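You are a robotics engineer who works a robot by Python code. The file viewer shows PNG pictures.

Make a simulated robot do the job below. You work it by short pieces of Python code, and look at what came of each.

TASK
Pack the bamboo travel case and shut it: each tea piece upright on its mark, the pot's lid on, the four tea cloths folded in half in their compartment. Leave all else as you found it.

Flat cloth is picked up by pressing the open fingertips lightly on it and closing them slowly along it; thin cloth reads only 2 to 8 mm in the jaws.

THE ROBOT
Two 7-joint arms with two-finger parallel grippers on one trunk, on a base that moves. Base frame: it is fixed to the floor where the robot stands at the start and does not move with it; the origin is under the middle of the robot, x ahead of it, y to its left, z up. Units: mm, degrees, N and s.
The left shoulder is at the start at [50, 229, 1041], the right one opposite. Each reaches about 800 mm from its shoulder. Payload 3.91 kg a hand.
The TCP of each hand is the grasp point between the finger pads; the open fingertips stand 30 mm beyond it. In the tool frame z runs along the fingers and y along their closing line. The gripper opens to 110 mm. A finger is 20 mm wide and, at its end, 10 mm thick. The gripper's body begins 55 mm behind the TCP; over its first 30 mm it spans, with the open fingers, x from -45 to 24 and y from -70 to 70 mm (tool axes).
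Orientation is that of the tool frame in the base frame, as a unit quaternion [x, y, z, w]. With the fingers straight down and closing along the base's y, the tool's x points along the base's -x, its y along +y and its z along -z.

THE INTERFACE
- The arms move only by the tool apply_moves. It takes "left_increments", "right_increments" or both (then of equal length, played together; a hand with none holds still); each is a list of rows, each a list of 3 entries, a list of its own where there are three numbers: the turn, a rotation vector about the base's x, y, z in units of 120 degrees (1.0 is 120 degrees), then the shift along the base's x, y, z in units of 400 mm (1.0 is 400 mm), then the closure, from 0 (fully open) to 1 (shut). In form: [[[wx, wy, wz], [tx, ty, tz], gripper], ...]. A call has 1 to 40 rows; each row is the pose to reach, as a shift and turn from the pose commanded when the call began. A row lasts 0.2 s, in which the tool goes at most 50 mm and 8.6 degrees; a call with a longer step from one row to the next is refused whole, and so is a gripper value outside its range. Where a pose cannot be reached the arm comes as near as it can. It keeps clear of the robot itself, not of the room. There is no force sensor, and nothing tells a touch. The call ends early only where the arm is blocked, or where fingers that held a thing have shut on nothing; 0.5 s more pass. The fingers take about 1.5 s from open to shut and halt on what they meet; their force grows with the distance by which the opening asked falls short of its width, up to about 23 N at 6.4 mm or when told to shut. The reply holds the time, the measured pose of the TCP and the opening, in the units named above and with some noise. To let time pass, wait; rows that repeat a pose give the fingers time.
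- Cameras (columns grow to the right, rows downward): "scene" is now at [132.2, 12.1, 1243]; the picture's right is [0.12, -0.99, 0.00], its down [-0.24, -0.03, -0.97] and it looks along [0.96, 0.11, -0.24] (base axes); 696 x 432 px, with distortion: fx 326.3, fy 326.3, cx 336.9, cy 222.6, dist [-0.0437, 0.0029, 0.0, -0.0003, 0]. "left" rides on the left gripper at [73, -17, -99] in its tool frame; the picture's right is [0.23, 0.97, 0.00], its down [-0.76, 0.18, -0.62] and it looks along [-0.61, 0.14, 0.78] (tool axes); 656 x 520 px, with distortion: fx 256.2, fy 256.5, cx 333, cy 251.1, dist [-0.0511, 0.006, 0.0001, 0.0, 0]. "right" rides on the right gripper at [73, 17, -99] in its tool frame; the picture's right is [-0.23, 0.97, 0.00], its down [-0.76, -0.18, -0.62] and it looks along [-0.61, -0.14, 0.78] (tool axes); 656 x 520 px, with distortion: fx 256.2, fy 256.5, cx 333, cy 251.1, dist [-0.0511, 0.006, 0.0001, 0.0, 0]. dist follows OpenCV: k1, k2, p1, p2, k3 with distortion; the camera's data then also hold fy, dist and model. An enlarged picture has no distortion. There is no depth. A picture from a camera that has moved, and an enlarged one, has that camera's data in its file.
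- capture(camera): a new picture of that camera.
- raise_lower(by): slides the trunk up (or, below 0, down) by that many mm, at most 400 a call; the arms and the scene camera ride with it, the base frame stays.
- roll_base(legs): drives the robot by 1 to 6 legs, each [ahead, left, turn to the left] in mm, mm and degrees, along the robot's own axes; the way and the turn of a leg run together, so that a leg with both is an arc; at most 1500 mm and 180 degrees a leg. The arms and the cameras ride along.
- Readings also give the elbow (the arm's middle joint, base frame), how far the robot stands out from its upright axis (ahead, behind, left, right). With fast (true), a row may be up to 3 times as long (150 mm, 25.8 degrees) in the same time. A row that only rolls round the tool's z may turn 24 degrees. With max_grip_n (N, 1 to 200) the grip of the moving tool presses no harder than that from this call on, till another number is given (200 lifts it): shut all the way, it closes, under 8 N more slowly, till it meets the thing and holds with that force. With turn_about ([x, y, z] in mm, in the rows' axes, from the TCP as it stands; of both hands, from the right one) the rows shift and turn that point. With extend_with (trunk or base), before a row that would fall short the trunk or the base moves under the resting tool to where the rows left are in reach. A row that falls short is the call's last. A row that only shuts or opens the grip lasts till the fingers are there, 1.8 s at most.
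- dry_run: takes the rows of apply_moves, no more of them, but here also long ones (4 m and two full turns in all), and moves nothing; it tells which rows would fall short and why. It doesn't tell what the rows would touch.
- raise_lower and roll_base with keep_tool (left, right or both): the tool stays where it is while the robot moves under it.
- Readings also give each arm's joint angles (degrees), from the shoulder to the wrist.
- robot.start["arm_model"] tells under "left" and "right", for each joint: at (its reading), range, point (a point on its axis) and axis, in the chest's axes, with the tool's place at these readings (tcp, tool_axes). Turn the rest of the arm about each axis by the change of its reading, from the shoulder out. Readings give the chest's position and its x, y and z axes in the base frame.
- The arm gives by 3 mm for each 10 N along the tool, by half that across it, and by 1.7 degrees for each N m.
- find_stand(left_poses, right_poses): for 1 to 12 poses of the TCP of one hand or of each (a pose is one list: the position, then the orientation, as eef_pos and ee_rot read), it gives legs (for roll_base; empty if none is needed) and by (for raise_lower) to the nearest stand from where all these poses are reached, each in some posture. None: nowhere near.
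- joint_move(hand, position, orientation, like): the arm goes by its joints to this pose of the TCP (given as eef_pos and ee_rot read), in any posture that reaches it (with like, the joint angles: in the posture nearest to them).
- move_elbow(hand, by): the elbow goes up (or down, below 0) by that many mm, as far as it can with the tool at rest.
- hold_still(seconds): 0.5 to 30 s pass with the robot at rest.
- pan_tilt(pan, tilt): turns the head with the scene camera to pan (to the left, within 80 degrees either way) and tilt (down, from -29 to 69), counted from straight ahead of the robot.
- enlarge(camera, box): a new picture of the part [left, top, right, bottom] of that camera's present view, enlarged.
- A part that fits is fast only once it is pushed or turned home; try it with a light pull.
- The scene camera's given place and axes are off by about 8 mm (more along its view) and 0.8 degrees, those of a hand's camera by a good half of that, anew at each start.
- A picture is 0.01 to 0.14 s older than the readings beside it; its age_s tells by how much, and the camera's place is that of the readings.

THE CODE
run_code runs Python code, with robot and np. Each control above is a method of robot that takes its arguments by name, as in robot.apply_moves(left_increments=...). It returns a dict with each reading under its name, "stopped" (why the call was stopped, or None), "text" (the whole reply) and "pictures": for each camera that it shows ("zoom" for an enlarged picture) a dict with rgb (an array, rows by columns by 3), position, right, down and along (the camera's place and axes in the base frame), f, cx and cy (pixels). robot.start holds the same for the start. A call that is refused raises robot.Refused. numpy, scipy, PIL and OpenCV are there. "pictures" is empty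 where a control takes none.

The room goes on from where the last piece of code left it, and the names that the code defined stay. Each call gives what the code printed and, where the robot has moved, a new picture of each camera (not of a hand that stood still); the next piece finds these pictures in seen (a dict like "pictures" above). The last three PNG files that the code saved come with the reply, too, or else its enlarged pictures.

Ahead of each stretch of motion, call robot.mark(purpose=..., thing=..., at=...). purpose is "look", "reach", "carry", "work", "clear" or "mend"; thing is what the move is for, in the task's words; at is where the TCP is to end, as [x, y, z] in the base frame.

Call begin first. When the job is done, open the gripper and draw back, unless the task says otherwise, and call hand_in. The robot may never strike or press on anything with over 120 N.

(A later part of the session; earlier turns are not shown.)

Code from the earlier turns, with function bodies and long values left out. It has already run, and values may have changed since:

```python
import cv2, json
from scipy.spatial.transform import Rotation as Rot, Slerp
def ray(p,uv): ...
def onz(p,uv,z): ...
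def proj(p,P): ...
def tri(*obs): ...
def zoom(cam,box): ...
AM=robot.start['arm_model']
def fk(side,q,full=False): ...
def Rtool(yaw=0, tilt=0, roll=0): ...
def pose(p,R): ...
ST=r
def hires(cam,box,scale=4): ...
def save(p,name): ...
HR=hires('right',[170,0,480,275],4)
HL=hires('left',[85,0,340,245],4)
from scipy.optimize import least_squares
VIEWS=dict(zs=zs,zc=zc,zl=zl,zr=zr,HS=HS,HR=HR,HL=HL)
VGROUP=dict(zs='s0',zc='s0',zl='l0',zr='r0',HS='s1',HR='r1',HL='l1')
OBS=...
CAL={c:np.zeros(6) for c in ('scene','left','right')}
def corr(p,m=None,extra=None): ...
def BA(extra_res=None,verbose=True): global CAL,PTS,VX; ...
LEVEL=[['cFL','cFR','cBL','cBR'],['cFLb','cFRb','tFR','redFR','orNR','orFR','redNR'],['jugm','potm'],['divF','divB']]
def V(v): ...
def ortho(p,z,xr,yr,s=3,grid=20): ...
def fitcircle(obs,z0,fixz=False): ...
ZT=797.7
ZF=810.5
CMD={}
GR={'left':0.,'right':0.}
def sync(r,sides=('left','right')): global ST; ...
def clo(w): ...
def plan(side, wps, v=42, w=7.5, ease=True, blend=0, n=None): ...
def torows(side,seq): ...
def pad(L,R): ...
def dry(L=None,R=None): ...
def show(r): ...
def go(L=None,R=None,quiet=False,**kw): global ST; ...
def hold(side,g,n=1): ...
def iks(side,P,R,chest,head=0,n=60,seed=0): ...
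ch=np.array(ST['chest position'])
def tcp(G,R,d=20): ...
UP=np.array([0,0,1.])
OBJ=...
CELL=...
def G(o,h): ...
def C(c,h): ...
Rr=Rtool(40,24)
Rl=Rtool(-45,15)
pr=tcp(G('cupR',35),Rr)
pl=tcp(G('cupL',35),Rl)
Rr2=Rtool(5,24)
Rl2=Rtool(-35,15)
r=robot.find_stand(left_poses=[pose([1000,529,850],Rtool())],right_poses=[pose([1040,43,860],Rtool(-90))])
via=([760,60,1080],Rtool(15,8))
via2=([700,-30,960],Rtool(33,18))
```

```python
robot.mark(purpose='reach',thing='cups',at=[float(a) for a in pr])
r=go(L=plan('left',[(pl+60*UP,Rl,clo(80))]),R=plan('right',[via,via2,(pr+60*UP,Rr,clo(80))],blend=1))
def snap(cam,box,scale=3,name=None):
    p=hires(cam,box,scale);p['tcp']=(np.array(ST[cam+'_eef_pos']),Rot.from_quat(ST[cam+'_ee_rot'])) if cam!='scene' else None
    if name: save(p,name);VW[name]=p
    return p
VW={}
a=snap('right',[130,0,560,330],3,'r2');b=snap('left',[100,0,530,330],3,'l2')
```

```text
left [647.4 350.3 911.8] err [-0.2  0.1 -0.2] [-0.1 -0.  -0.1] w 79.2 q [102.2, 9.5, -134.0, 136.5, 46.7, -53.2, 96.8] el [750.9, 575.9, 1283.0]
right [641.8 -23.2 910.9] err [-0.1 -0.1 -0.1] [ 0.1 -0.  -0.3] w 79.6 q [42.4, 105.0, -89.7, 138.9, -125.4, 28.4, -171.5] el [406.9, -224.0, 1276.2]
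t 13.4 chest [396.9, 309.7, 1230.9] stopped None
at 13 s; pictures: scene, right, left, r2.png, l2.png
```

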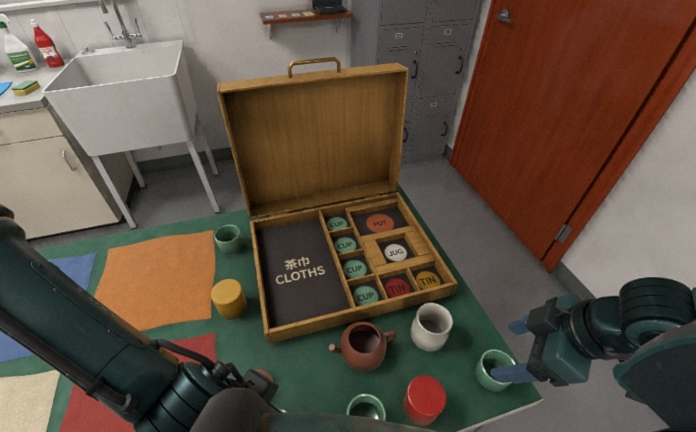

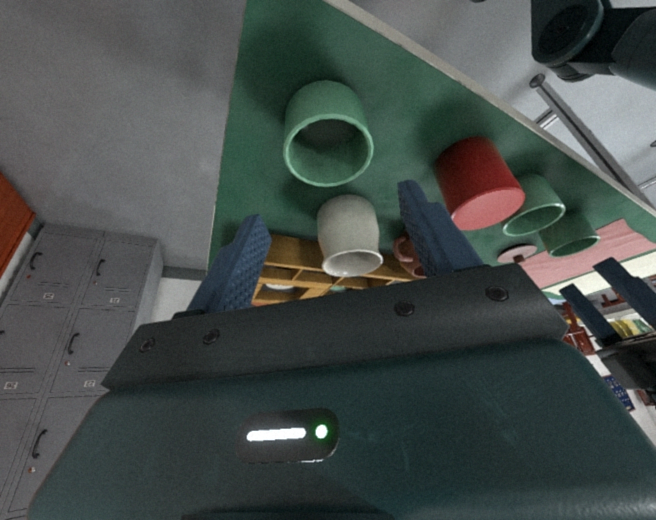

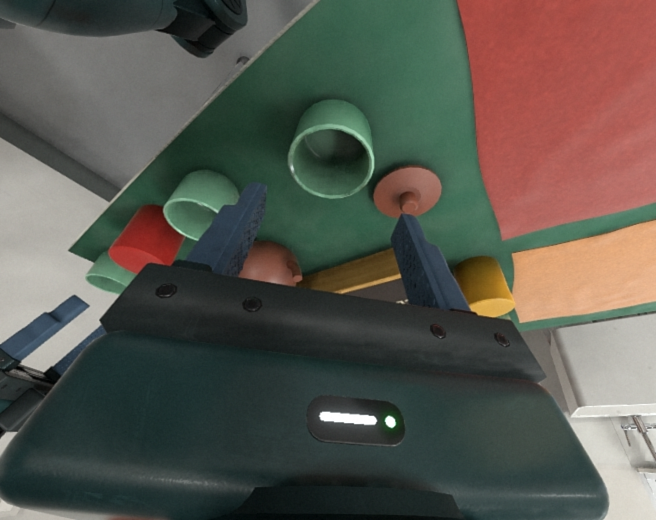

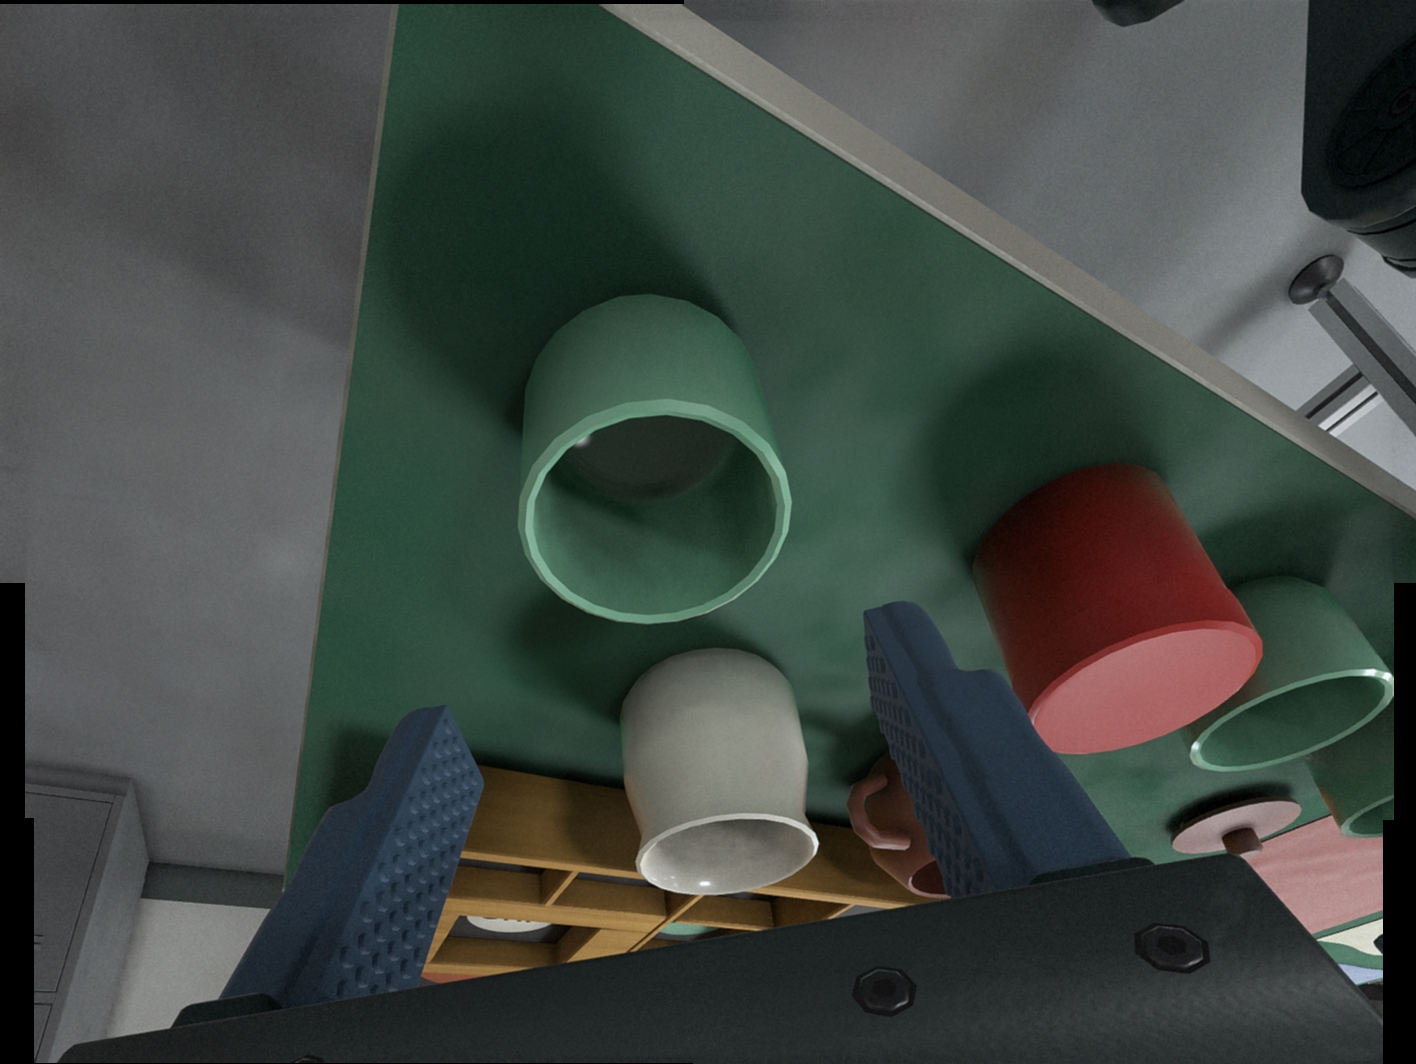

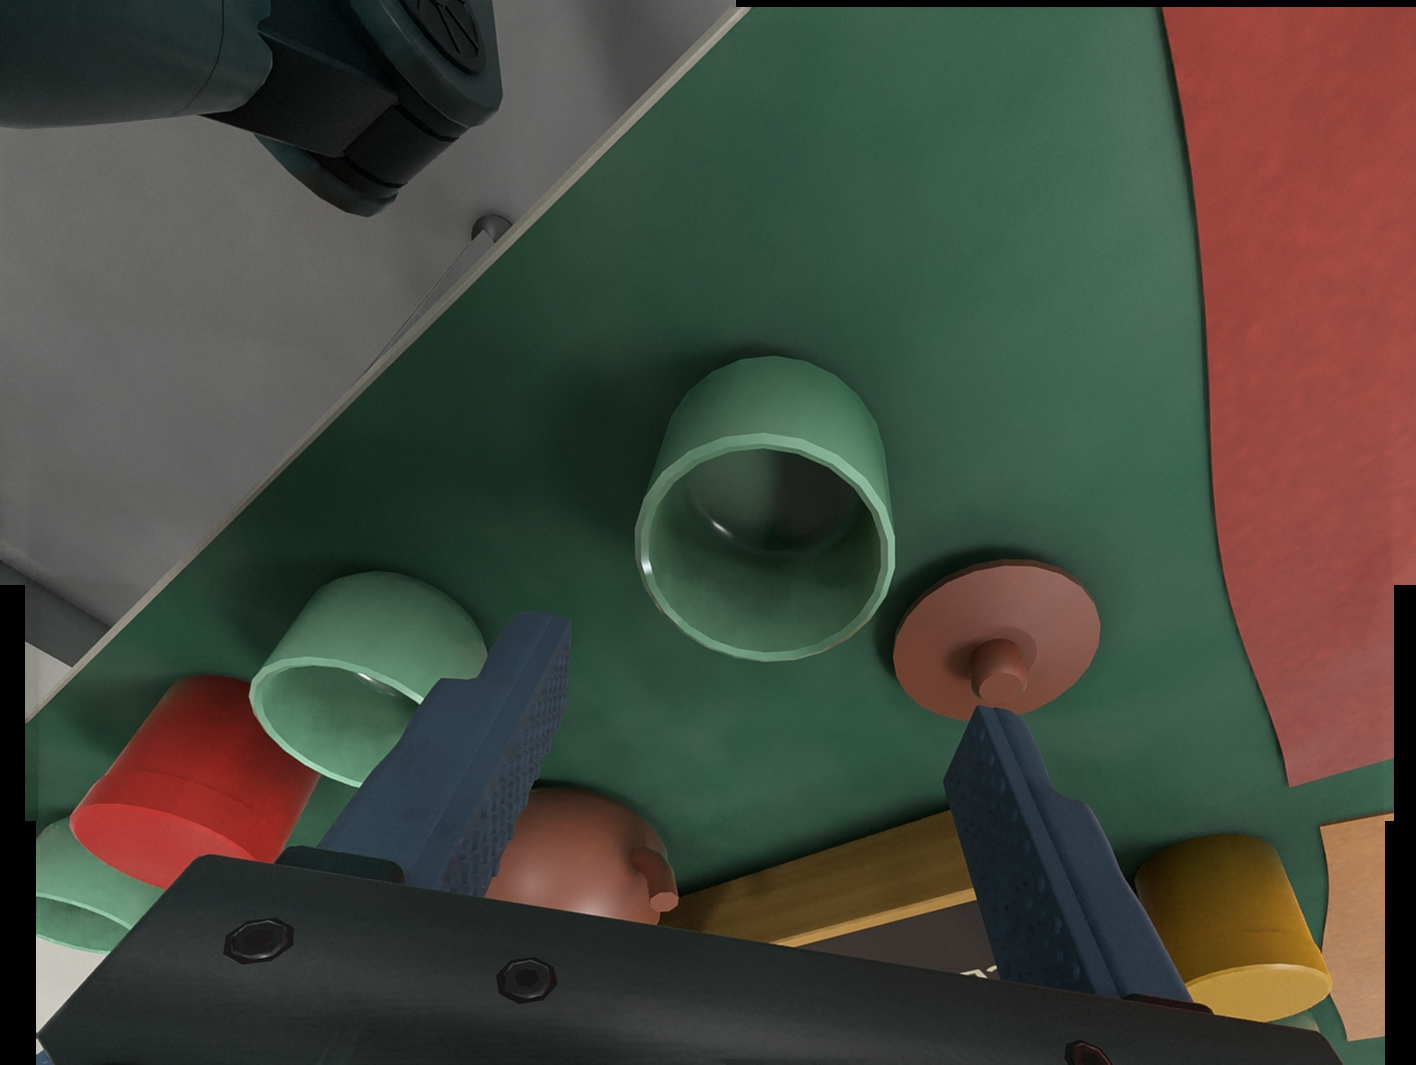

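```python
def toolpt(p,t): return p['tcp'][0]+p['tcp'][1].apply(t)
for n,w in (('r2',79.6),('l2',79.2)):
    p=VW[n];T=[[10,-w/2,30],[-10,-w/2,30],[10,w/2,30],[-10,w/2,30]]
    print(n,proj(p,[toolpt(p,t) for t in T]).tolist(),'\n',proj(corr(p),[toolpt(p,t) for t in T]).tolist())
def crop(p,c,h=70,s=4):
    u,v=c;im=p['rgb'][v-h:v+h,u-h:u+h];im=cv2.resize(im,None,fx=s,fy=s,interpolation=cv2.INTER_CUBIC)
    im=np.clip(im.astype(float)*1.7,0,255).astype(np.uint8)
    for k in range(-h,h):
        if (u+k)%20==0: cv2.line(im,(int((k+h+.5)*s),0),(int((k+h+.5)*s),8),(255,255,0));cv2.putText(im,str(u+k),(int((k+h+.5)*s)-12,20),0,.4,(255,255,0))
        if (v+k)%20==0: cv2.line(im,(0,int((k+h+.5)*s)),(8,int((k+h+.5)*s)),(255,255,0));cv2.putText(im,str(v+k),(10,int((k+h+.5)*s)+4),0,.4,(255,255,0))
    return im
save(np.vstack([np.hstack([crop(VW['r2'],(450,750)),crop(VW['r2'],(890,650))]),np.hstack([crop(VW['l2'],(550,660)),crop(VW['l2'],(980,750))])]),'tips')
```

```text
r2 [[453.3594694228425, 699.8389676725396], [491.78956747035215, 782.6475457931784], [876.1715422500058, 610.1306380662093], [882.6615692214104, 706.649699939084]] 
 [[452.76724441421004, 697.9768774224008], [491.00898498765474, 780.2030245308591], [870.5698627944478, 609.062580200442], [877.838340827487, 704.9944765938259]]
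l2 [[562.7801529616414, 612.2970298189621], [556.1451465003727, 708.1397306892885], [980.5598909234143, 701.5937244828694], [942.6242206066295, 783.8380010414749]] 
 [[566.7025700992858, 607.756514607932], [559.7637891536021, 703.4638305375545], [983.3098656776697, 698.2852964593746], [945.0388252889453, 780.4015303703902]]
at 13 s; pictures: tips.png
```

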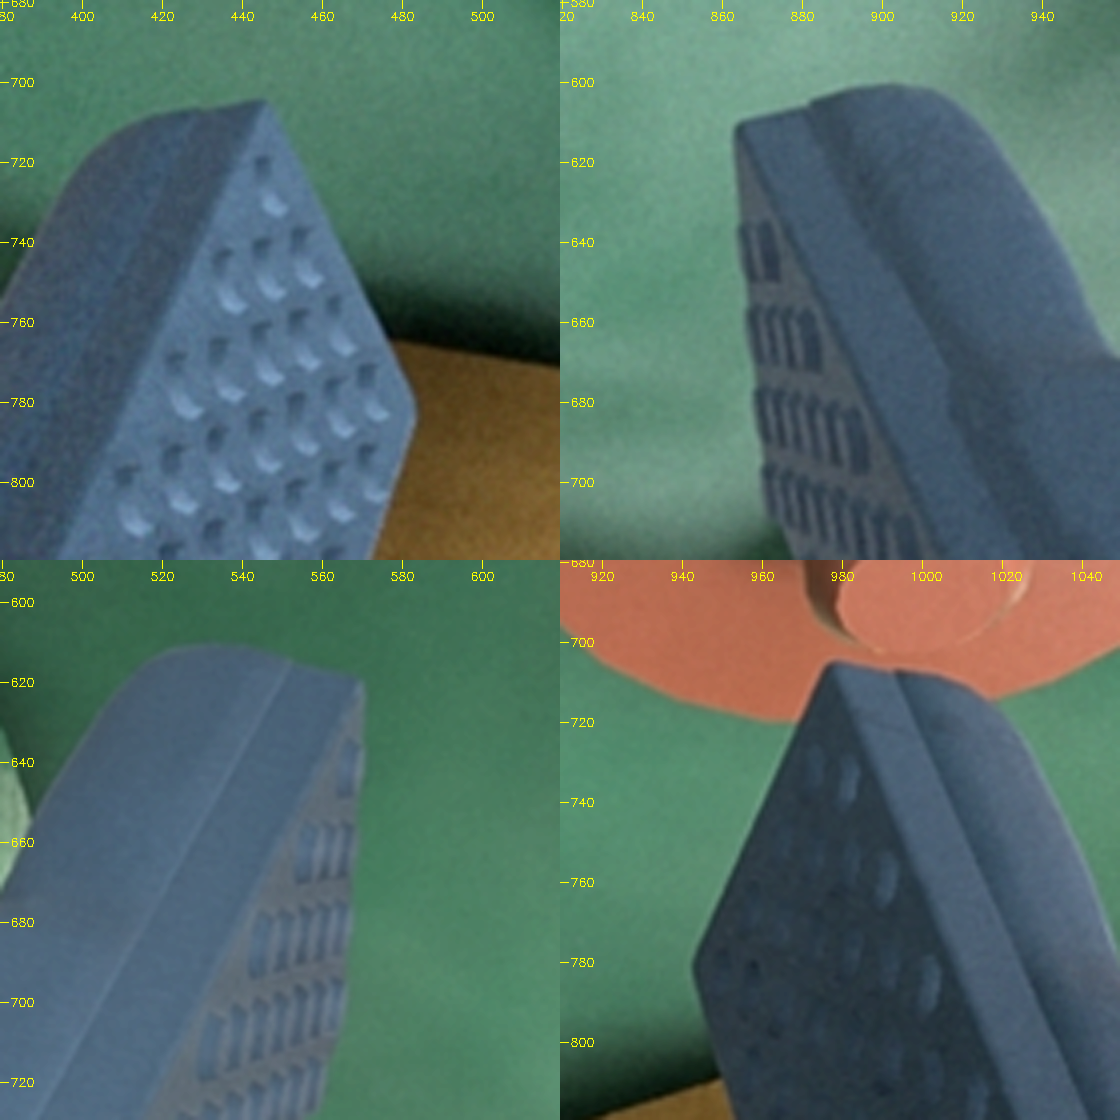

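```python
VIEWS.update(r2=VW['r2'],l2=VW['l2']);VGROUP.update(r2='r2',l2='l2')
OBS['knob']['l2']=(1001,688);OBS['spout']['l2']=(664,901);OBS['redFR']['l2']=(1289,787);OBS['orNR']['l2']=(1320,826);OBS['tFR']['l2']=(25,722)
OBS['orFR']['l2']=(1347,1041);OBS['cFRb']['r2']=(466,764)
del OBS['cFRb']['r2'];del OBS['tFR']['l2']
OBS['tFR']['L0x']=None;del OBS['tFR']['L0x']
CIRC=dict(
cupR=dict(HS=[(1228,674),(1328,765),(1270,818),(1174,722)],HR=[(188,312),(148,365),(228,458),(276,405)],zs=[(547,241),(630,241),(588,217),(588,266)],r2=[(665,400),(518,515),(650,623),(792,502),(560,442),(765,570)]),
cupM=dict(HS=[(705,851),(632,920),(788,935)],HR=[(683,117),(617,200),(684,292),(750,205)],HL=[(598,75),(555,135),(636,235),(679,180)],zs=[(219,229),(300,220),(262,201),(257,250)],r2=[(1190,750),(1225,771),(1393,683),(1360,669)],l2=[(249,695),(305,657),(355,785)]),
cupL=dict(HR=[(1015,52),(930,165),(985,236),(1069,125)],HL=[(885,195),(832,260),(897,339),(949,275)],zs=[(52,209),(135,193),(105,179),(85,223)],l2=[(765,433),(635,548),(768,661),(895,550),(668,468),(868,620)]),
red=dict(HS=[(940,778),(877,845),(972,945),(1035,875)],HR=[(460,180),(404,252),(483,348),(538,275)],HL=[(328,52),(425,172),(461,118)],zs=[(346,221),(429,220),(388,195),(387,247)],r2=[(1030,718),(1085,753),(1263,650),(1220,622)]),
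jug=dict(HS=[(968,482),(911,528),(1000,611),(1056,560)],HR=[(415,509),(368,562),(443,642),(492,585)],HL=[(260,260),(226,302),(325,409),(358,366)],zs=[(455,128),(532,131),(494,111),(493,149)],r2=[(636,865),(700,894),(819,842),(750,813)]),
lid=dict(HS=[(275,752),(335,808),(200,800),(315,870)],HR=[(1068,272),(990,365),(1040,421),(1115,335)],HL=[(927,392),(879,447),(935,511),(981,457)],l2=[(893,658),(1101,628),(1020,561),(965,720)],r2=[(1171,840),(1301,808)]))
C0=dict(cupR=[648,-18,842,28.5],cupM=[638,213,842,28.5],cupL=[651,346,842,28.5],red=[636,119,855,28.5],jug=[745,55,863,30],lid=[731,373,806,30])
HR['tcp']=(np.array([734.0,202.1,1316.7]),Rot.from_quat([0.004,1.0,0.004,-0.001]));HL['tcp']=(np.array([705.8,469.1,1413.4]),Rot.from_quat([0.003,1.0,0.0,-0.004]))
def camtool(p):
    P,R=p['tcp'];q=dict(p);q['position']=R.inv().apply(p['position']-P)
    for k in ('right','down','along'): q[k]=R.inv().apply(p[k])
    return q
NOM={'right':camtool(VW['r2']),'left':camtool(VW['l2'])}
def intool(p):
    q=dict(p)
    for k in ('position','right','down','along'): q[k]=NOM[p['cam']][k]
    return q
TIPS=[('r2',79.6,(1,-1),(445.5,703.5)),('r2',79.6,(-1,-1),(484,782)),('r2',79.6,(1,1),(863,610)),('l2',79.2,(1,-1),(571,619)),('l2',79.2,(1,1),(977,704)),('l2',79.2,(-1,1),(942,781)),
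('HR',110,(1,-1),(324,944)),('HR',110,(-1,-1),(378,1044)),('HR',110,(1,1),(1087,772)),('HL',110,(1,-1),(715,811)),('HL',110,(-1,-1),(715,922))]
def BA2(verbose=True):
    global CAL,PTS,VX,CC
    names=list(OBS);groups=sorted(set(VGROUP.values()));cams=['scene','left','right'];cn=list(CIRC)
    X0=np.array([PTS[n] if n in PTS else tri(*[(VIEWS[v],uv) for v,uv in OBS[n].items()])[0] for n in names])
    a=18+6*len(groups);b=a+3*len(names);c_=b+4*len(cn)
    def unpack(x):
        return {c:x[6*i:6*i+6] for i,c in enumerate(cams)},{g:x[18+6*i:24+6*i] for i,g in enumerate(groups)},x[a:b].reshape(-1,3),x[b:c_].reshape(-1,4),x[c_:]
    def res(x,det=False):
        Cm,Gx,X,Q,F=unpack(x);out=[];d={}
        for v,p in VIEWS.items():
            pc=corr(p,Cm[p['cam']],Gx[VGROUP[v]])
            idx=[i for i,n in enumerate(names) if v in OBS[n]]
            if idx:
                e=proj(pc,X[idx])-np.array([OBS[names[i]][v] for i in idx]);out.append(e.ravel()/1.2)
                d[v]={names[i]:np.round(ee,1).tolist() for i,ee in zip(idx,e) if np.abs(ee).max()>2.5}
            for j,n in enumerate(cn):
                if v in CIRC[n]:
                    uv=np.array(CIRC[n][v],float);Dd=pc['along']+np.outer((uv[:,0]-p['cx'])/p['f'],pc['right'])+np.outer((uv[:,1]-p['cy'])/p['f'],pc['down'])
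                    t=(Q[j,2]-pc['position'][2])/Dd[:,2];h=pc['position']+Dd*t[:,None]
                    e=(np.linalg.norm(h[:,:2]-Q[j,:2],axis=1)-Q[j,3])*p['f']/t*0.8;out.append(e/1.2)
                    if np.abs(e).max()>2.5: d[v+n]=np.round(e,1).tolist()
        for v,w,(sx,sy),uv in TIPS:
            p=VIEWS[v];e=proj(corr(intool(p),Cm[p['cam']]),[sx*(10+F[0]),sy*(w/2+F[2]),30+F[1]])[0]-uv;out.append(e/1.2)
            d[v+str((sx,sy))]=np.round(e,1).tolist()
        if det: return d
        out.append(F/np.array([.5,.7,.3]))
        for c in cams: out+= [Cm[c][:3]/(5 if c=='scene' else 3),Cm[c][3:]/(0.6 if c=='scene' else 0.35)]
        for g in groups:
            s=2.0 if g.endswith('0') and len(g)==2 else 1.0
            out+=[Gx[g][:3]/(np.array([s,s,1])*(1.0 if g[0]=='s' else 2.0)),Gx[g][3:]/(0.15 if g[0]=='s' else 0.3)]
        Pn=dict(zip(names,X))
        for grp in LEVEL:
            z=np.array([Pn[n][2] for n in grp if n in Pn]);out.append((z-z.mean())/0.7)
        return np.concatenate(out)
    sol=least_squares(res,np.concatenate([np.zeros(a),X0.ravel(),np.array([C0[n] for n in cn],float).ravel(),np.zeros(3)]),loss='soft_l1',f_scale=2,max_nfev=40)
    CAL,VX,X,Q,F=unpack(sol.x);PTS=dict(zip(names,X));CC=dict(zip(cn,Q))
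    if verbose:
        for c in cams: print(c,np.round(CAL[c],2).tolist())
        for g in groups: print(g,np.round(VX[g],2).tolist())
        print(PTS);print(CC,F);print(res(sol.x,True))
BA2()
for v,n in (('r2','cupR'),('l2','cupL')):
    p=corr(VIEWS[v]);print(n,[fitcircle([(p,CIRC[n][v])],z,True) for z in (838,842,846)])
```

```text
scene [0.63, 2.98, -2.27, 0.59, -0.54, 0.2]
left [0.22, -0.05, -5.21, -0.2, -0.32, 0.05]
right [2.88, 1.26, -1.98, 0.39, -0.42, 0.45]
l0 [-0.26, 1.08, 0.55, 0.01, -0.23, 0.24]
l1 [1.04, -0.51, -1.86, -0.04, 0.1, 0.1]
l2 [2.73, 1.26, -1.55, 0.31, -0.25, -0.52]
r0 [0.14, 0.74, 0.6, -0.13, -0.05, 0.36]
r1 [-2.79, -0.42, 1.73, -0.38, 0.11, 0.23]
r2 [0.31, -0.57, 0.91, -0.4, -0.09, 0.04]
s0 [-0.95, 1.68, -0.04, 0.02, -0.09, 0.04]
s1 [-0.08, -0.44, -0.08, 0.01, 0.05, -0.01]
{'cFL': array([803.1, 345.5, 841.6]), 'cFR': array([808.9, -34.3, 841.2]), 'cBL': array([1098.5,  351.1,  840.8]), 'cBR': array([1105. ,  -29.2,  841.2]), 'cFLb': array([803.2, 345.6, 801.7]), 'cFRb': array([809.1, -34.6, 801.9]), 'tFR': array([586.4, -80. , 800.9]), 'redFR': array([850.9, 441.8, 801.9]), 'orNR': array([883.6, 449.3, 801.6]), 'orFR': array([1134.5,  446.8,  801.8]), 'redNR': array([601.3, 444.6, 802.5]), 'spout': array([745.4, 238.1, 849.4]), 'knob': array([727.5, 373.9, 825.5]), 'jugm': array([936.7,  42.8, 814.8]), 'potm': array([1034.5,   44.4,  814.8]), 'divF': array([814.9, 178.7, 837.7]), 'divB': array([1093.8,  181.6,  837.8]), 'ytop': array([895.9, 405.4, 859.5])}
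{'cupR': array([644.1, -16.9, 843.7,  28.4]), 'cupM': array([634.8, 213.9, 844. ,  28.5]), 'cupL': array([647.7, 346.7, 844.1,  28.5]), 'red': array([632.1, 120.9, 858.8,  28.2]), 'jug': array([741.4,  55.8, 865.5,  30.5]), 'lid': array([727. , 373.9, 810. ,  29.9])} [-0.5  0.3  0.2]
{'zs': {}, 'zscupR': [-0.1, 0.6, -1.3, -6.2], 'zscupM': [-0.3, -0.4, -1.3, -2.7], 'zscupL': [-0.4, 0.7, -3.3, -1.7], 'zsjug': [0.5, 0.3, -1.5, -4.0], 'zc': {}, 'zl': {}, 'zr': {}, 'HS': {}, 'HR': {}, 'HL': {}, 'HLcupL': [0.2, 0.3, -0.1, 3.1], 'l2': {}, 'r2(1, -1)': [1.6, 0.6], 'r2(-1, -1)': [0.2, -0.7], 'r2(1, 1)': [-0.7, 1.6], 'l2(1, -1)': [1.3, 0.6], 'l2(1, 1)': [-0.3, 0.6], 'l2(-1, 1)': [0.3, -1.1], 'HR(1, -1)': [-1.4, -1.0], 'HR(-1, -1)': [0.1, -1.0], 'HR(1, 1)': [0.7, 0.6], 'HL(1, -1)': [-0.6, -4.4], 'HL(-1, -1)': [-0.4, 4.2]}
cupR [(array([647.5, -13.1, 813.4,  29.5]), 0.5), (array([  644.5,   -15. , -2334.3,    28.6]), 0.5), (array([641.5, -16.8, 846. ,  27.8]), 0.5)]
cupL [(array([649.1, 341.9, 829.4,  30. ]), 0.1), (array([646.9, 343.7, 840.9,  29.2]), 0.1), (array([ 644.7,  345.5, 1964.5,   28.4]), 0.1)]
at 13 s; pictures: none, as the robot has not moved
```

```python
def tcpK(xy,zK,R,fwd=5):
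    h=-R.apply([1,0,0]);h[2]=0;h/=np.linalg.norm(h)
    return np.array([xy[0],xy[1],zK])-fwd*h-R.apply([10,0,30])
pr=tcpK([643.7,-15.6],843-13,Rr,4);pl=tcpK([645.2,345.3],845.3-13,Rl,6)
print(pr,pl)
robot.mark(purpose='reach',thing='cups',at=[float(a) for a in pr])
L=plan('left',[(pl+25*UP,),(pl,)],v=25);R=plan('right',[(pr+25*UP,),(pr,)],v=25)
L,R=pad(L,R)
L+=[(pl,Rl,clo(45))];R+=[(pr,Rr,clo(45))]
r=go(L,R)
a=snap('right',[200,100,470,330],3,'r3');b=snap('left',[200,100,470,330],3,'l3')
```

```text
[638.3 -20.1 861.5] [642.3 348.2 863.9]
left [642.8 348.  863. ] err [ 0.5 -0.2 -0.9] [-0.2  0.   0. ] w 55.0 q [88.7, 12.0, -134.2, 130.8, 38.7, -58.4, 93.2] el [752.0, 589.9, 1211.0]
right [638.4 -19.8 861.5] err [0.1 0.3 0. ] [ 0.1  0.1 -0.3] w 55.0 q [41.9, 97.1, -97.5, 132.9, -141.6, 25.3, -159.5] el [433.0, -229.1, 1244.3]
t 15.3 chest [396.9, 309.7, 1231.6] stopped None
at 15 s; pictures: scene, right, left, r3.png, l3.png
```

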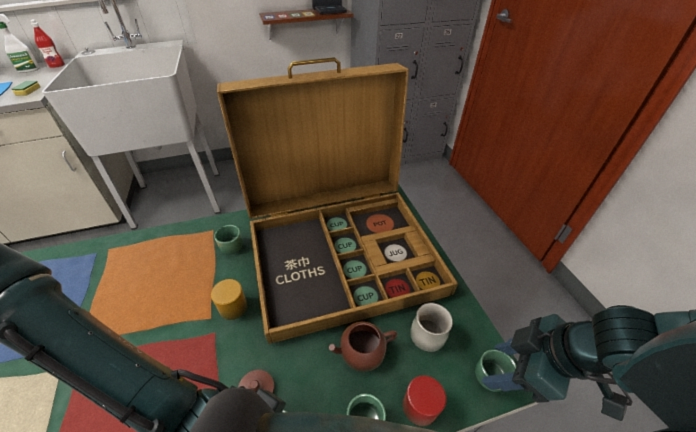

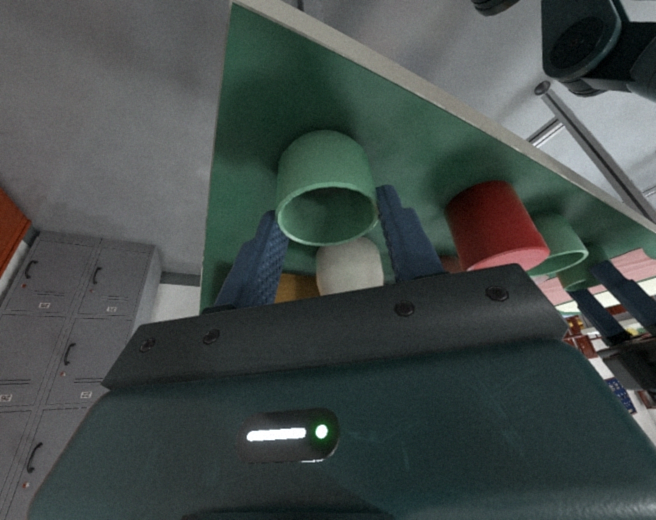

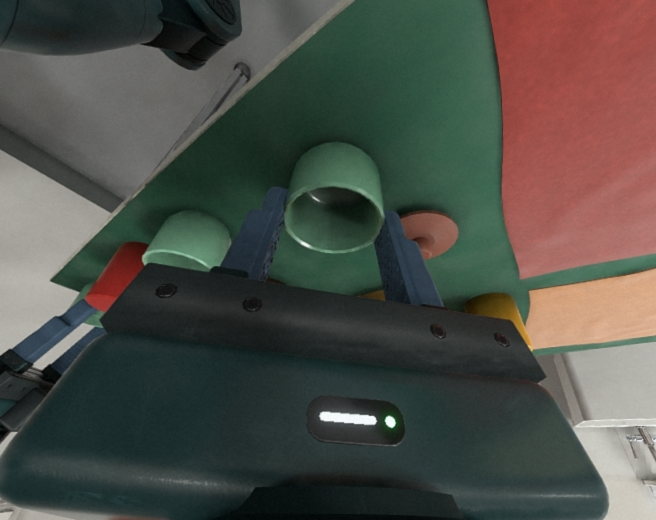

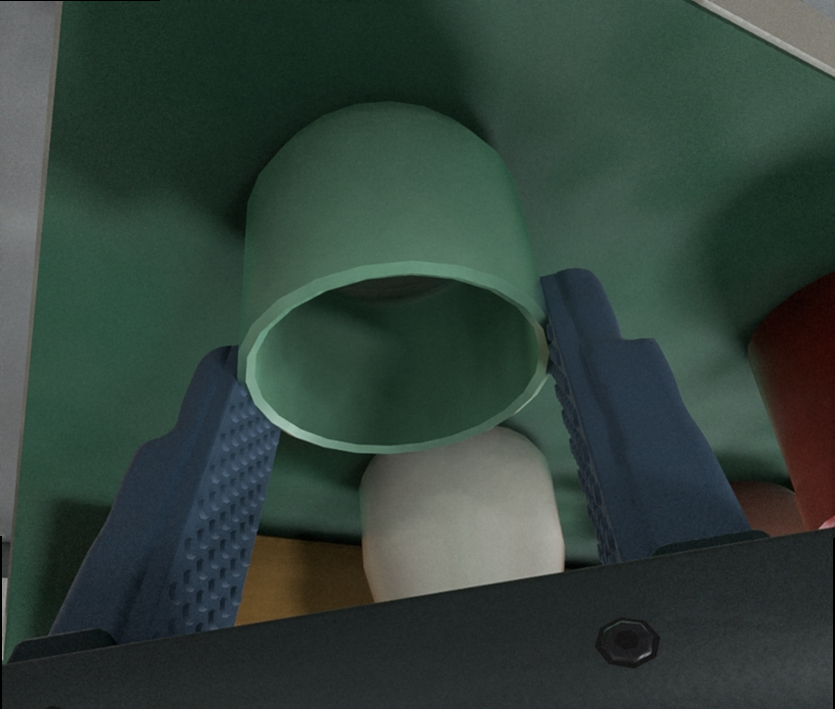

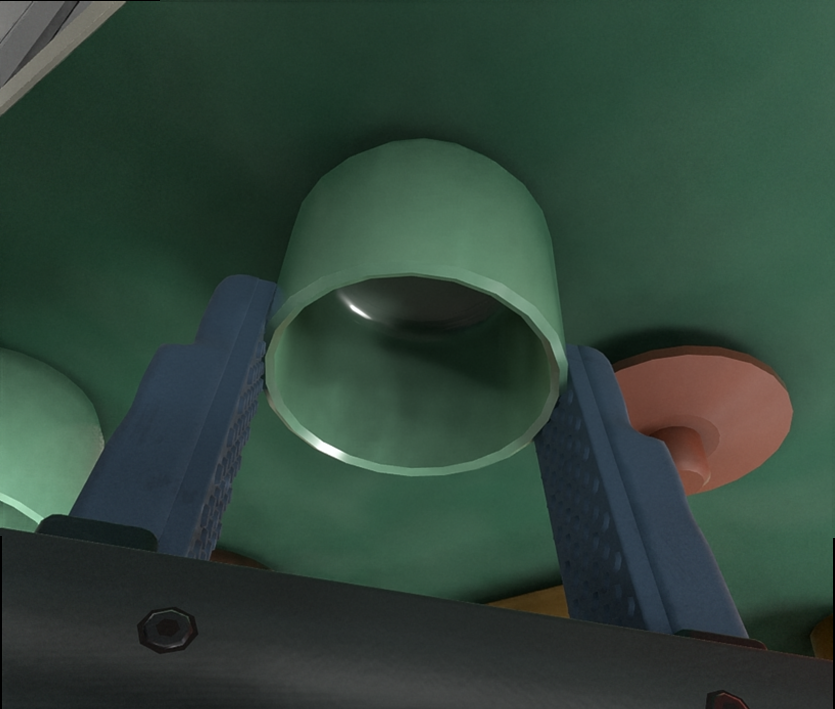

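```python
def rim(p,uvs,r):
    rays=[ray(p,uv) for uv in uvs];O=np.array([a[0] for a in rays]);Dd=np.array([a[1] for a in rays])
    hit=lambda z:(O+Dd*((z-O[:,2])/Dd[:,2])[:,None])[:,:2]
    z0=O[0,2]-120;c=hit(z0).mean(0)
    s=least_squares(lambda x:np.linalg.norm(hit(x[2])-x[:2],axis=1)-r,[c[0],c[1],z0]);print('rim',s.x,'res',np.abs(s.fun).max().round(2));return s.x
cr=rim(corr(VW['r3']),[(405,261),(238,368),(380,452),(551,350),(290,291),(505,286),(290,433),(490,432)],28.45)
cl=rim(corr(VW['l3']),[(410,271),(264,368),(415,476),(567,375),(305,292),(525,301),(305,443),(520,447)],28.45)
def inhand(p,c): return p['tcp'][1].inv().apply(c-p['tcp'][0])
HOLD={'right':inhand(VW['r3'],cr),'left':inhand(VW['l3'],cl)};print(HOLD)
# update the map to the refitted frame
old=np.array([[807,345.5],[813.8,-35.7],[1103.7,351.9],[1111.5,-30],[942.2,41.8],[1040.6,43.6]]);new=np.array([PTS[k][:2] for k in ('cFL','cFR','cBL','cBR','jugm','potm')])
A=np.linalg.lstsq(np.c_[old,np.ones(6)],new,rcond=None)[0]
CELL={k:(np.r_[v,1]@A) for k,v in CELL.items()};print(CELL)
ZT=801.7;ZF=814.7;HCUP=42.5
def above(side,cell,R,h,dz): return np.r_[CELL[cell],ZF+h+dz]-R.apply(HOLD[side])
Rl2=Rtool(-35,15)
tl=above('left','c1',Rl2,HCUP,36)
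robot.mark(purpose='carry',thing='cup',at=[float(a) for a in tl-36*UP])
L=plan('left',[(pl+[10,-5,80],),(tl+[-25,20,35],Rl2),(tl,)],v=36,blend=0.8)
r=go(L=L)
b=snap('left',[150,40,520,330],3,'l4')
```

```text
rim [643.  -15.8 842.6] res 1.47
rim [647.  343.7 844.3] res 0.84
{'right': array([ 2.1,  0.1, 19.7]), 'left': array([-0.9,  0. , 19.6])}
{'c1': array([845.3, 144.2]), 'c2': array([916.5, 145.2]), 'c3': array([987.6, 146.4]), 'c4': array([1058.3,  147.4]), 'red': array([846.1,  75. ]), 'yel': array([846.9,   6.7]), 'jug': array([936.6,  42.7]), 'pot': array([1034.6,   44.3])}
left [840.4 147.1 911.3] err [-0.1 -0.5 -0.6] [-0.2  0.1 -0.1] w 55.0 q [86.0, -13.3, -112.7, 68.9, 81.7, -58.4, 52.7] el [743.0, 449.9, 1204.9]
right [638.4 -19.8 861.5] err [0.1 0.3 0. ] [ 0.1  0.1 -0.3] w 55.0 q [41.9, 96.8, -97.7, 132.6, -142.2, 25.1, -159.0] el [434.0, -229.1, 1244.0]
t 18.1 chest [397.0, 309.6, 1233.4] stopped None
at 18 s; pictures: scene, left, l4.png
```

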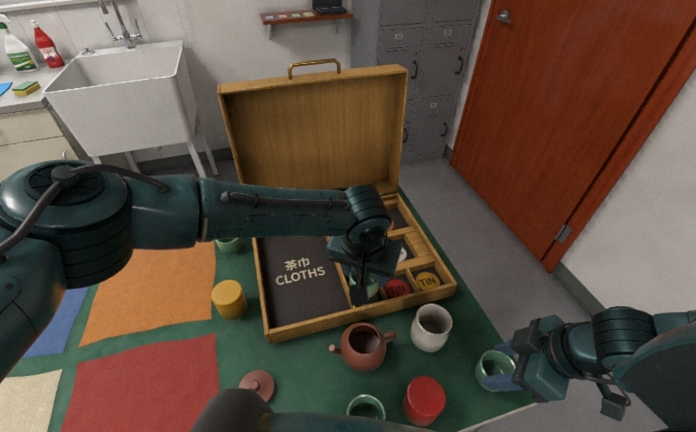

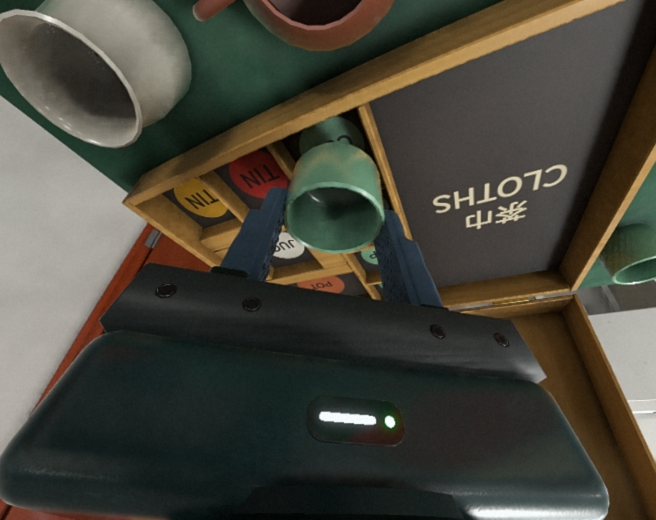

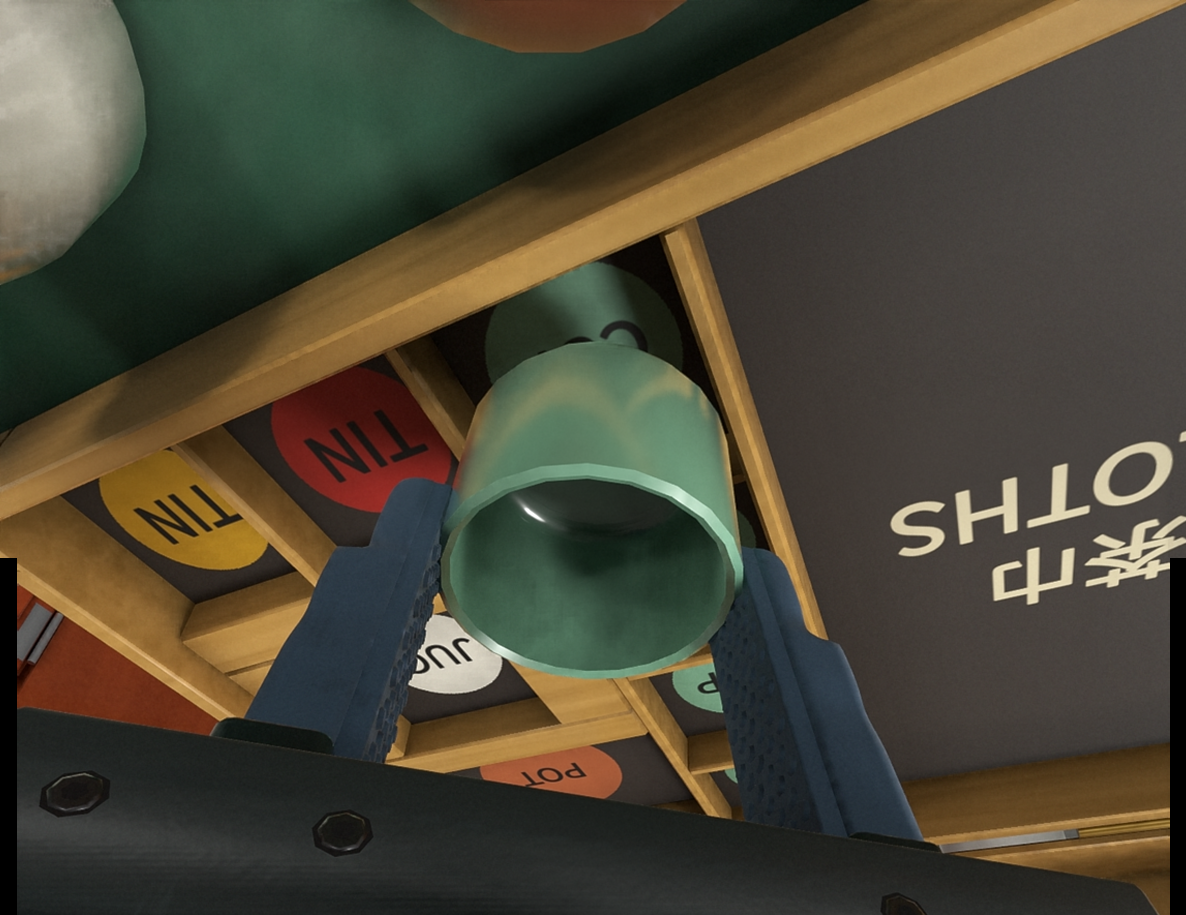

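```python
REFV=V('HR');XR=(800,1110);YR=(-40,350);SC=3
def gray(im): return cv2.GaussianBlur(im.astype(np.float32).sum(2)/3,(0,0),1.0)
REF=ortho(REFV,ZF,XR,YR,SC,0);REFG=gray(REF)
PATCH=[]
for k,c in CELL.items():
    for dy in (-11,0,11): PATCH.append((c[0],c[1]+dy,9,8))
    rr=33 if k=='pot' else 24.5
    for dy in (-rr+3,rr-3): PATCH.append((c[0],c[1]+dy,14,7))
    PATCH.append((c[0]+rr-4,c[1],7,15))
for y in range(215,310,14): PATCH.append((931,y,14,10))
for y in range(240,290,14): PATCH.append((965,y,14,10))
def locate(p,verbose=True,thr=0.86,srch=9):
    pc=corr(p);cur=gray(ortho(pc,ZF,XR,YR,SC,0));M=[]
    for x,y,hx,hy in PATCH:
        v,u=int(round((XR[1]-x)*SC)),int(round((YR[1]-y)*SC));a,b,s=hx*SC,hy*SC,srch*SC
        T=REFG[v-a:v+a+1,u-b:u+b+1];W=cur[max(0,v-a-s):v+a+s+1,max(0,u-b-s):u+b+s+1]
        if W.shape!=(2*(a+s)+1,2*(b+s)+1): continue
        c=cv2.matchTemplate(W,T,cv2.TM_CCOEFF_NORMED);j,i=np.unravel_index(c.argmax(),c.shape)
        if c.max()>thr and 0<j<2*s and 0<i<2*s:
            X=np.array([XR[1]-v/SC,YR[1]-u/SC,ZF]);M.append((X,X-np.array([j-s,i-s,0])/SC,c.max()))
    X=np.array([m[0] for m in M]);Y=np.array([m[1] for m in M]);o=pc['position']
    def T(x,P): return Rot.from_rotvec(np.radians(x[3:])).apply(P-o)+o+x[:3]
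    def res(x):
        Q=T(x,X);h=o+(Q-o)*((ZF-o[2])/(Q[:,2]-o[2]))[:,None]
        wgt=np.clip(220/np.linalg.norm(X-o,axis=1),0.3,1.2)[:,None]
        return np.r_[((h-Y)[:,:2]*wgt).ravel()/0.5,x[:3]/6,x[3:]/0.4]
    x0=np.r_[np.median(Y-X,0),0,0,0];s=least_squares(res,x0,loss='cauchy',f_scale=1.5)
    e=np.linalg.norm(res(s.x)[:-6].reshape(-1,2),axis=1)*0.5
    if verbose: print('patches',len(M),'inliers',(e<1).sum(),'T',np.round(s.x,2).tolist(),'span',X[e<1].min(0),X[e<1].max(0))
    return lambda P:T(s.x,np.array(P,float))
def rim5(p,uvs,r,z0):
    rays=[ray(p,uv) for uv in uvs];O=np.array([a[0] for a in rays]);Dd=np.array([a[1] for a in rays])
    c=(O+Dd*((z0-O[:,2])/Dd[:,2])[:,None]).mean(0)
    def res(x):
        n=np.array([x[3],x[4],1]);h=O+Dd*(((x[:3]-O)@n)/(Dd@n))[:,None]
        return np.r_[np.linalg.norm(h-x[:3],axis=1)-r,x[3:]*1.0]
    s=least_squares(res,np.r_[c,0,0]);print('rim5',s.x[:3],'lean deg',np.degrees(s.x[3:]),'res',np.abs(s.fun).max().round(2));n=np.r_[s.x[3:],1];return s.x[:3],n/np.linalg.norm(n)
Tl=locate(VW['l4']);print('cell',Tl(np.r_[CELL['c1'],ZF]),CELL['c1'])
rim5(corr(VW['l3']),[(410,271),(264,368),(415,476),(567,375),(305,292),(525,301),(305,443),(520,447)],28.45,844)
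rim5(corr(VW['r3']),[(405,261),(238,368),(380,452),(551,350),(290,291),(505,286),(290,433),(490,432)],28.45,844)
c,n=rim5(corr(VW['l4']),[(585,464),(440,570),(595,679),(744,575),(482,487),(700,494),(482,645),(700,647)],28.45,893)
def overlay(p,T=None,circles=(),name='ov',pts=()):
    pc=corr(p);im=p['rgb'].copy();th=np.linspace(0,2*np.pi,60)
    for cc,rr,col in circles:
        P=np.array(cc)+rr*np.c_[np.cos(th),np.sin(th),0*th]
        cv2.polylines(im,[np.round(proj(pc,P)*8).astype(np.int32)],True,col,1,cv2.LINE_AA,3)
    for P in pts: cv2.drawMarker(im,tuple(int(round(a)) for a in proj(pc,P)[0]),(255,0,255),0,12,1)
    save(im,name)
overlay(VW['l4'],circles=[(Tl(np.r_[CELL[k],ZF]),24.5,(255,255,0)) for k in CELL]+[(c,28.45,(255,0,0)),(c-n*34,27.5,(255,0,255))])
```

```text
patches 23 inliers 23 T [-1.2, -4.29, -0.88, -0.79, 0.23, 0.48] span [846.  -14.7 814.7] [1034.7  282.   814.7]
cell [843.8 138.3 814.1] [845.3 144.2]
rim5 [646.9 344.1 844.6] lean deg [1.5 1.7] res 0.77
rim5 [644.1 -15.6 841.8] lean deg [ 0.6 -2.8] res 0.45
rim5 [844.7 144.5 892.7] lean deg [-0.5  2.6] res 0.65
at 18 s; pictures: ov.png
```

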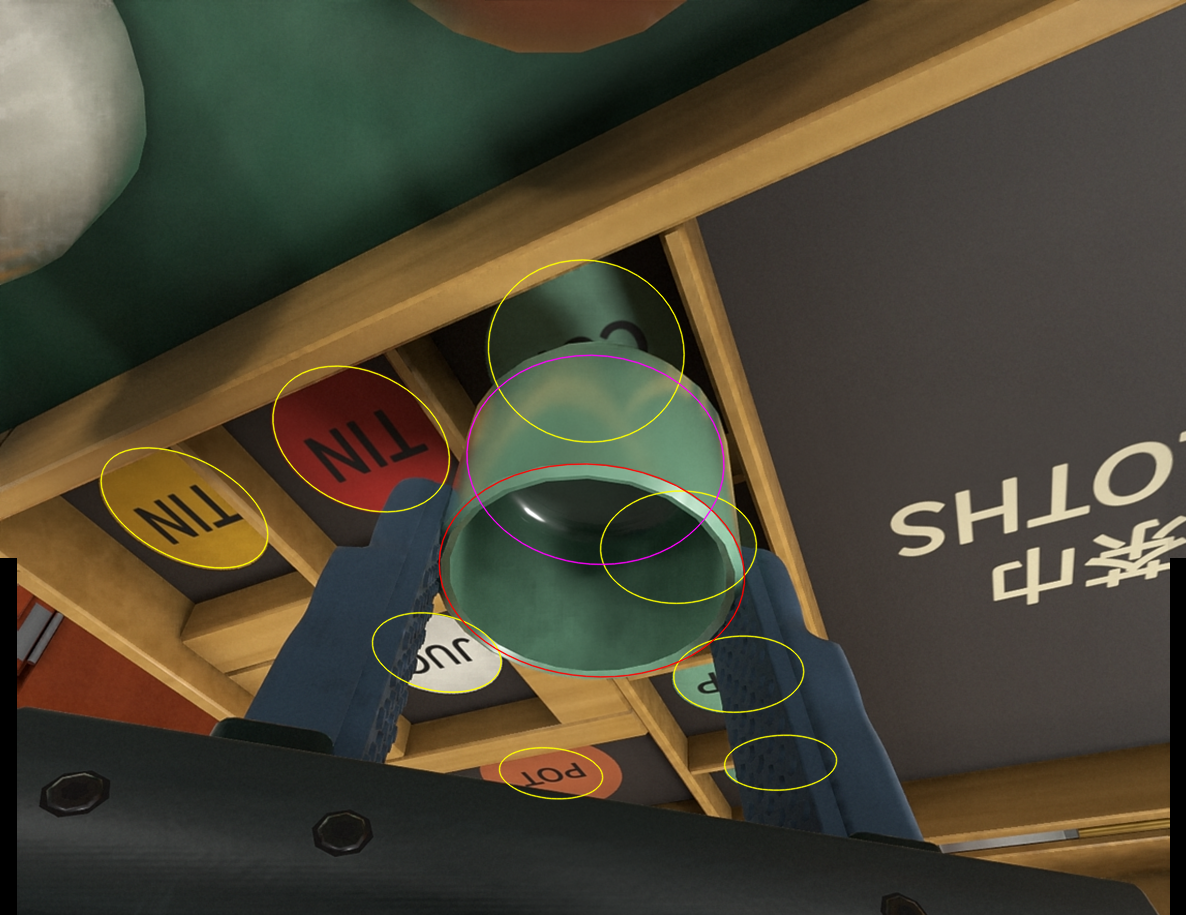

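```python
def setdown(side,dxy,dz,wopen,thing,mid=0.3):
    p=np.array(ST[side+'_eef_pos']);t=p+[dxy[0],dxy[1],dz]
    robot.mark(purpose='carry',thing=thing,at=[float(a) for a in t])
    seq=plan(side,[(p+[dxy[0],dxy[1],dz*mid],),(t,)],v=12)
    r=go(**{side[0].upper():seq});e=np.array(r[side+'_eef_pos'])-t
    if e[2]>2.0 or np.abs(e[:2]).max()>2.5: print('NOT SEATED?',e);return False
    if wopen:
        robot.mark(purpose='clear',thing=thing,at=[float(a) for a in t])
        go(**{side[0].upper():hold(side,clo(wopen))})
    return True
setdown('left',(-1,-5.2),-35.7,67,'cup',0.2)
b=snap('left',[200,100,470,330],3,'l5')
```

```text
left [840.1 142.2 875.5] err [ 0.7  0.3 -0.1] [-0.3  0.1 -0. ] w 55.0 q [82.3, -15.8, -116.0, 64.0, 81.1, -55.2, 52.0] el [735.9, 437.2, 1183.1]
right [638.4 -19.8 861.5] err [0.1 0.3 0. ] [ 0.1  0.1 -0.3] w 55.0 q [41.9, 97.2, -97.4, 133.0, -141.4, 25.3, -159.6] el [432.8, -229.0, 1243.1]
t 19.4 chest [396.9, 309.5, 1230.8] stopped None
left [839.4 142.1 875.7] err [0.  0.2 0.1] [-0.2  0.1  0. ] w 66.7 q [82.4, -15.8, -116.0, 64.2, 80.9, -55.3, 52.2] el [735.9, 437.2, 1183.1]
right [638.4 -19.8 861.5] err [0.1 0.3 0. ] [ 0.1  0.1 -0.3] w 55.0 q [41.9, 97.2, -97.4, 133.0, -141.4, 25.3, -159.6] el [432.8, -229.0, 1243.1]
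t 20.0 chest [396.8, 309.5, 1230.8] stopped None
at 20 s; pictures: scene, left, l5.png
```

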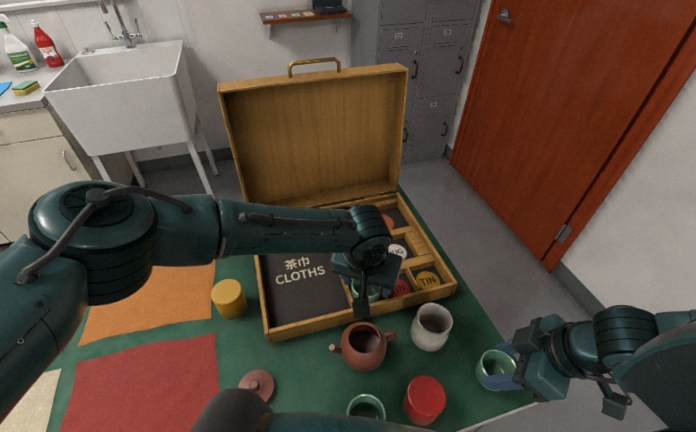

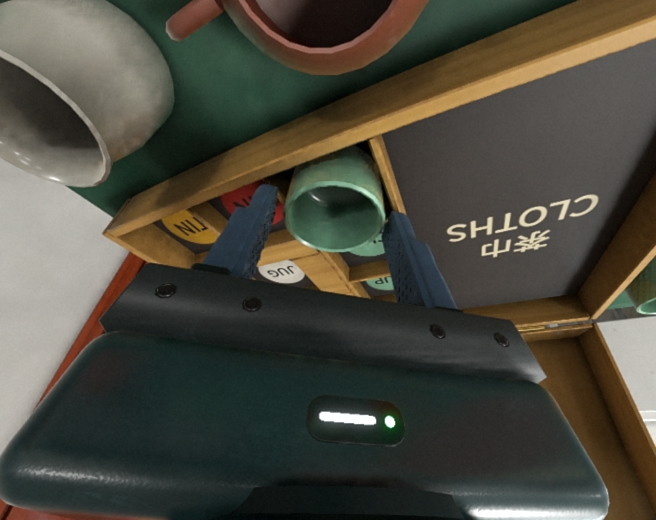

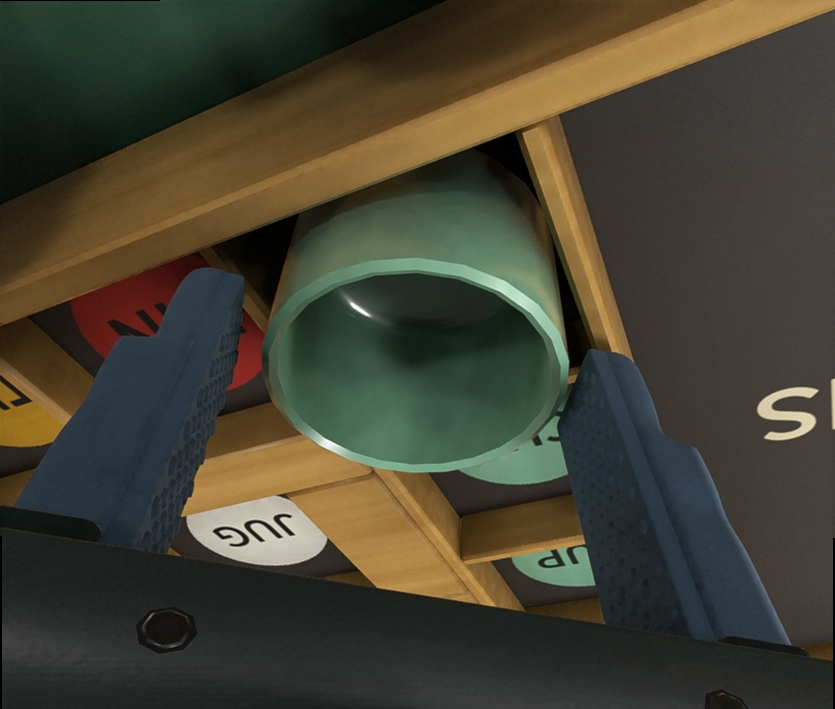

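```python
def mp(xy): return np.r_[xy,1]@A
for k in ('cupF','yel','pot'): OBJ[k]=list(mp(OBJ[k]))
for k in ('cupM','red','jug','lid'): OBJ[k]=list(CC[k][:2])
print(OBJ)
Rl=Rtool(-12,25);pl=tcpK(OBJ['cupF'],844.3-13,Rl,4)
L=plan('left',[(CMD['left'][0]+[0,0,55],),(pl+[-60,-60,85],Rl,clo(73)),(pl+50*UP,)],blend=0.8)
Rr2=Rtool(5,24);tr=above('right','c4',Rr2,HCUP,38)
R=plan('right',[(pr+[10,0,85],),(tr+[-50,-15,35],Rr2),(tr,)],v=36,blend=0.8)
dry(L,R)
robot.mark(purpose='carry',thing='cup',at=[float(a) for a in tr-38*UP])
r=go(L,R)
a=snap('right',[130,20,520,330],3,'r6');b=snap('left',[200,60,470,330],3,'l6')
```

```text
{'cupR': [648.1, -17.9], 'cupM': [np.float64(634.7978955219528), np.float64(213.8934577312594)], 'cupL': [651.3, 346.5], 'cupF': [np.float64(1063.95467816923), np.float64(403.64020065647406)], 'red': [np.float64(632.0972114046335), np.float64(120.92847676380251)], 'yel': [np.float64(897.2774032993506), np.float64(405.2926635356736)], 'jug': [np.float64(741.3781319321683), np.float64(55.782825805999835)], 'pot': [np.float64(745.0243445877021), np.float64(181.24468746200122)], 'lid': [np.float64(726.9673739853517), np.float64(373.93840041673917)]}
every row is in reach
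left [1056.4  405.2  913. ] err [-0.1 -0.   0.3] [-0.1  0.   0.2] w 73.7 q [84.8, 12.2, -112.9, 53.3, 84.8, -46.5, 36.9] el [751.0, 587.0, 1195.1]
right [1051.8  146.8  913.8] err [-0.4  0.  -0.3] [-0.  -0.   0.1] w 55.0 q [63.6, 21.0, -66.6, 59.5, -130.0, 67.3, -148.5] el [716.2, -13.0, 1106.0]
t 23.9 chest [396.8, 309.4, 1230.3] stopped None
at 24 s; pictures: scene, right, left, r6.png, l6.png
```

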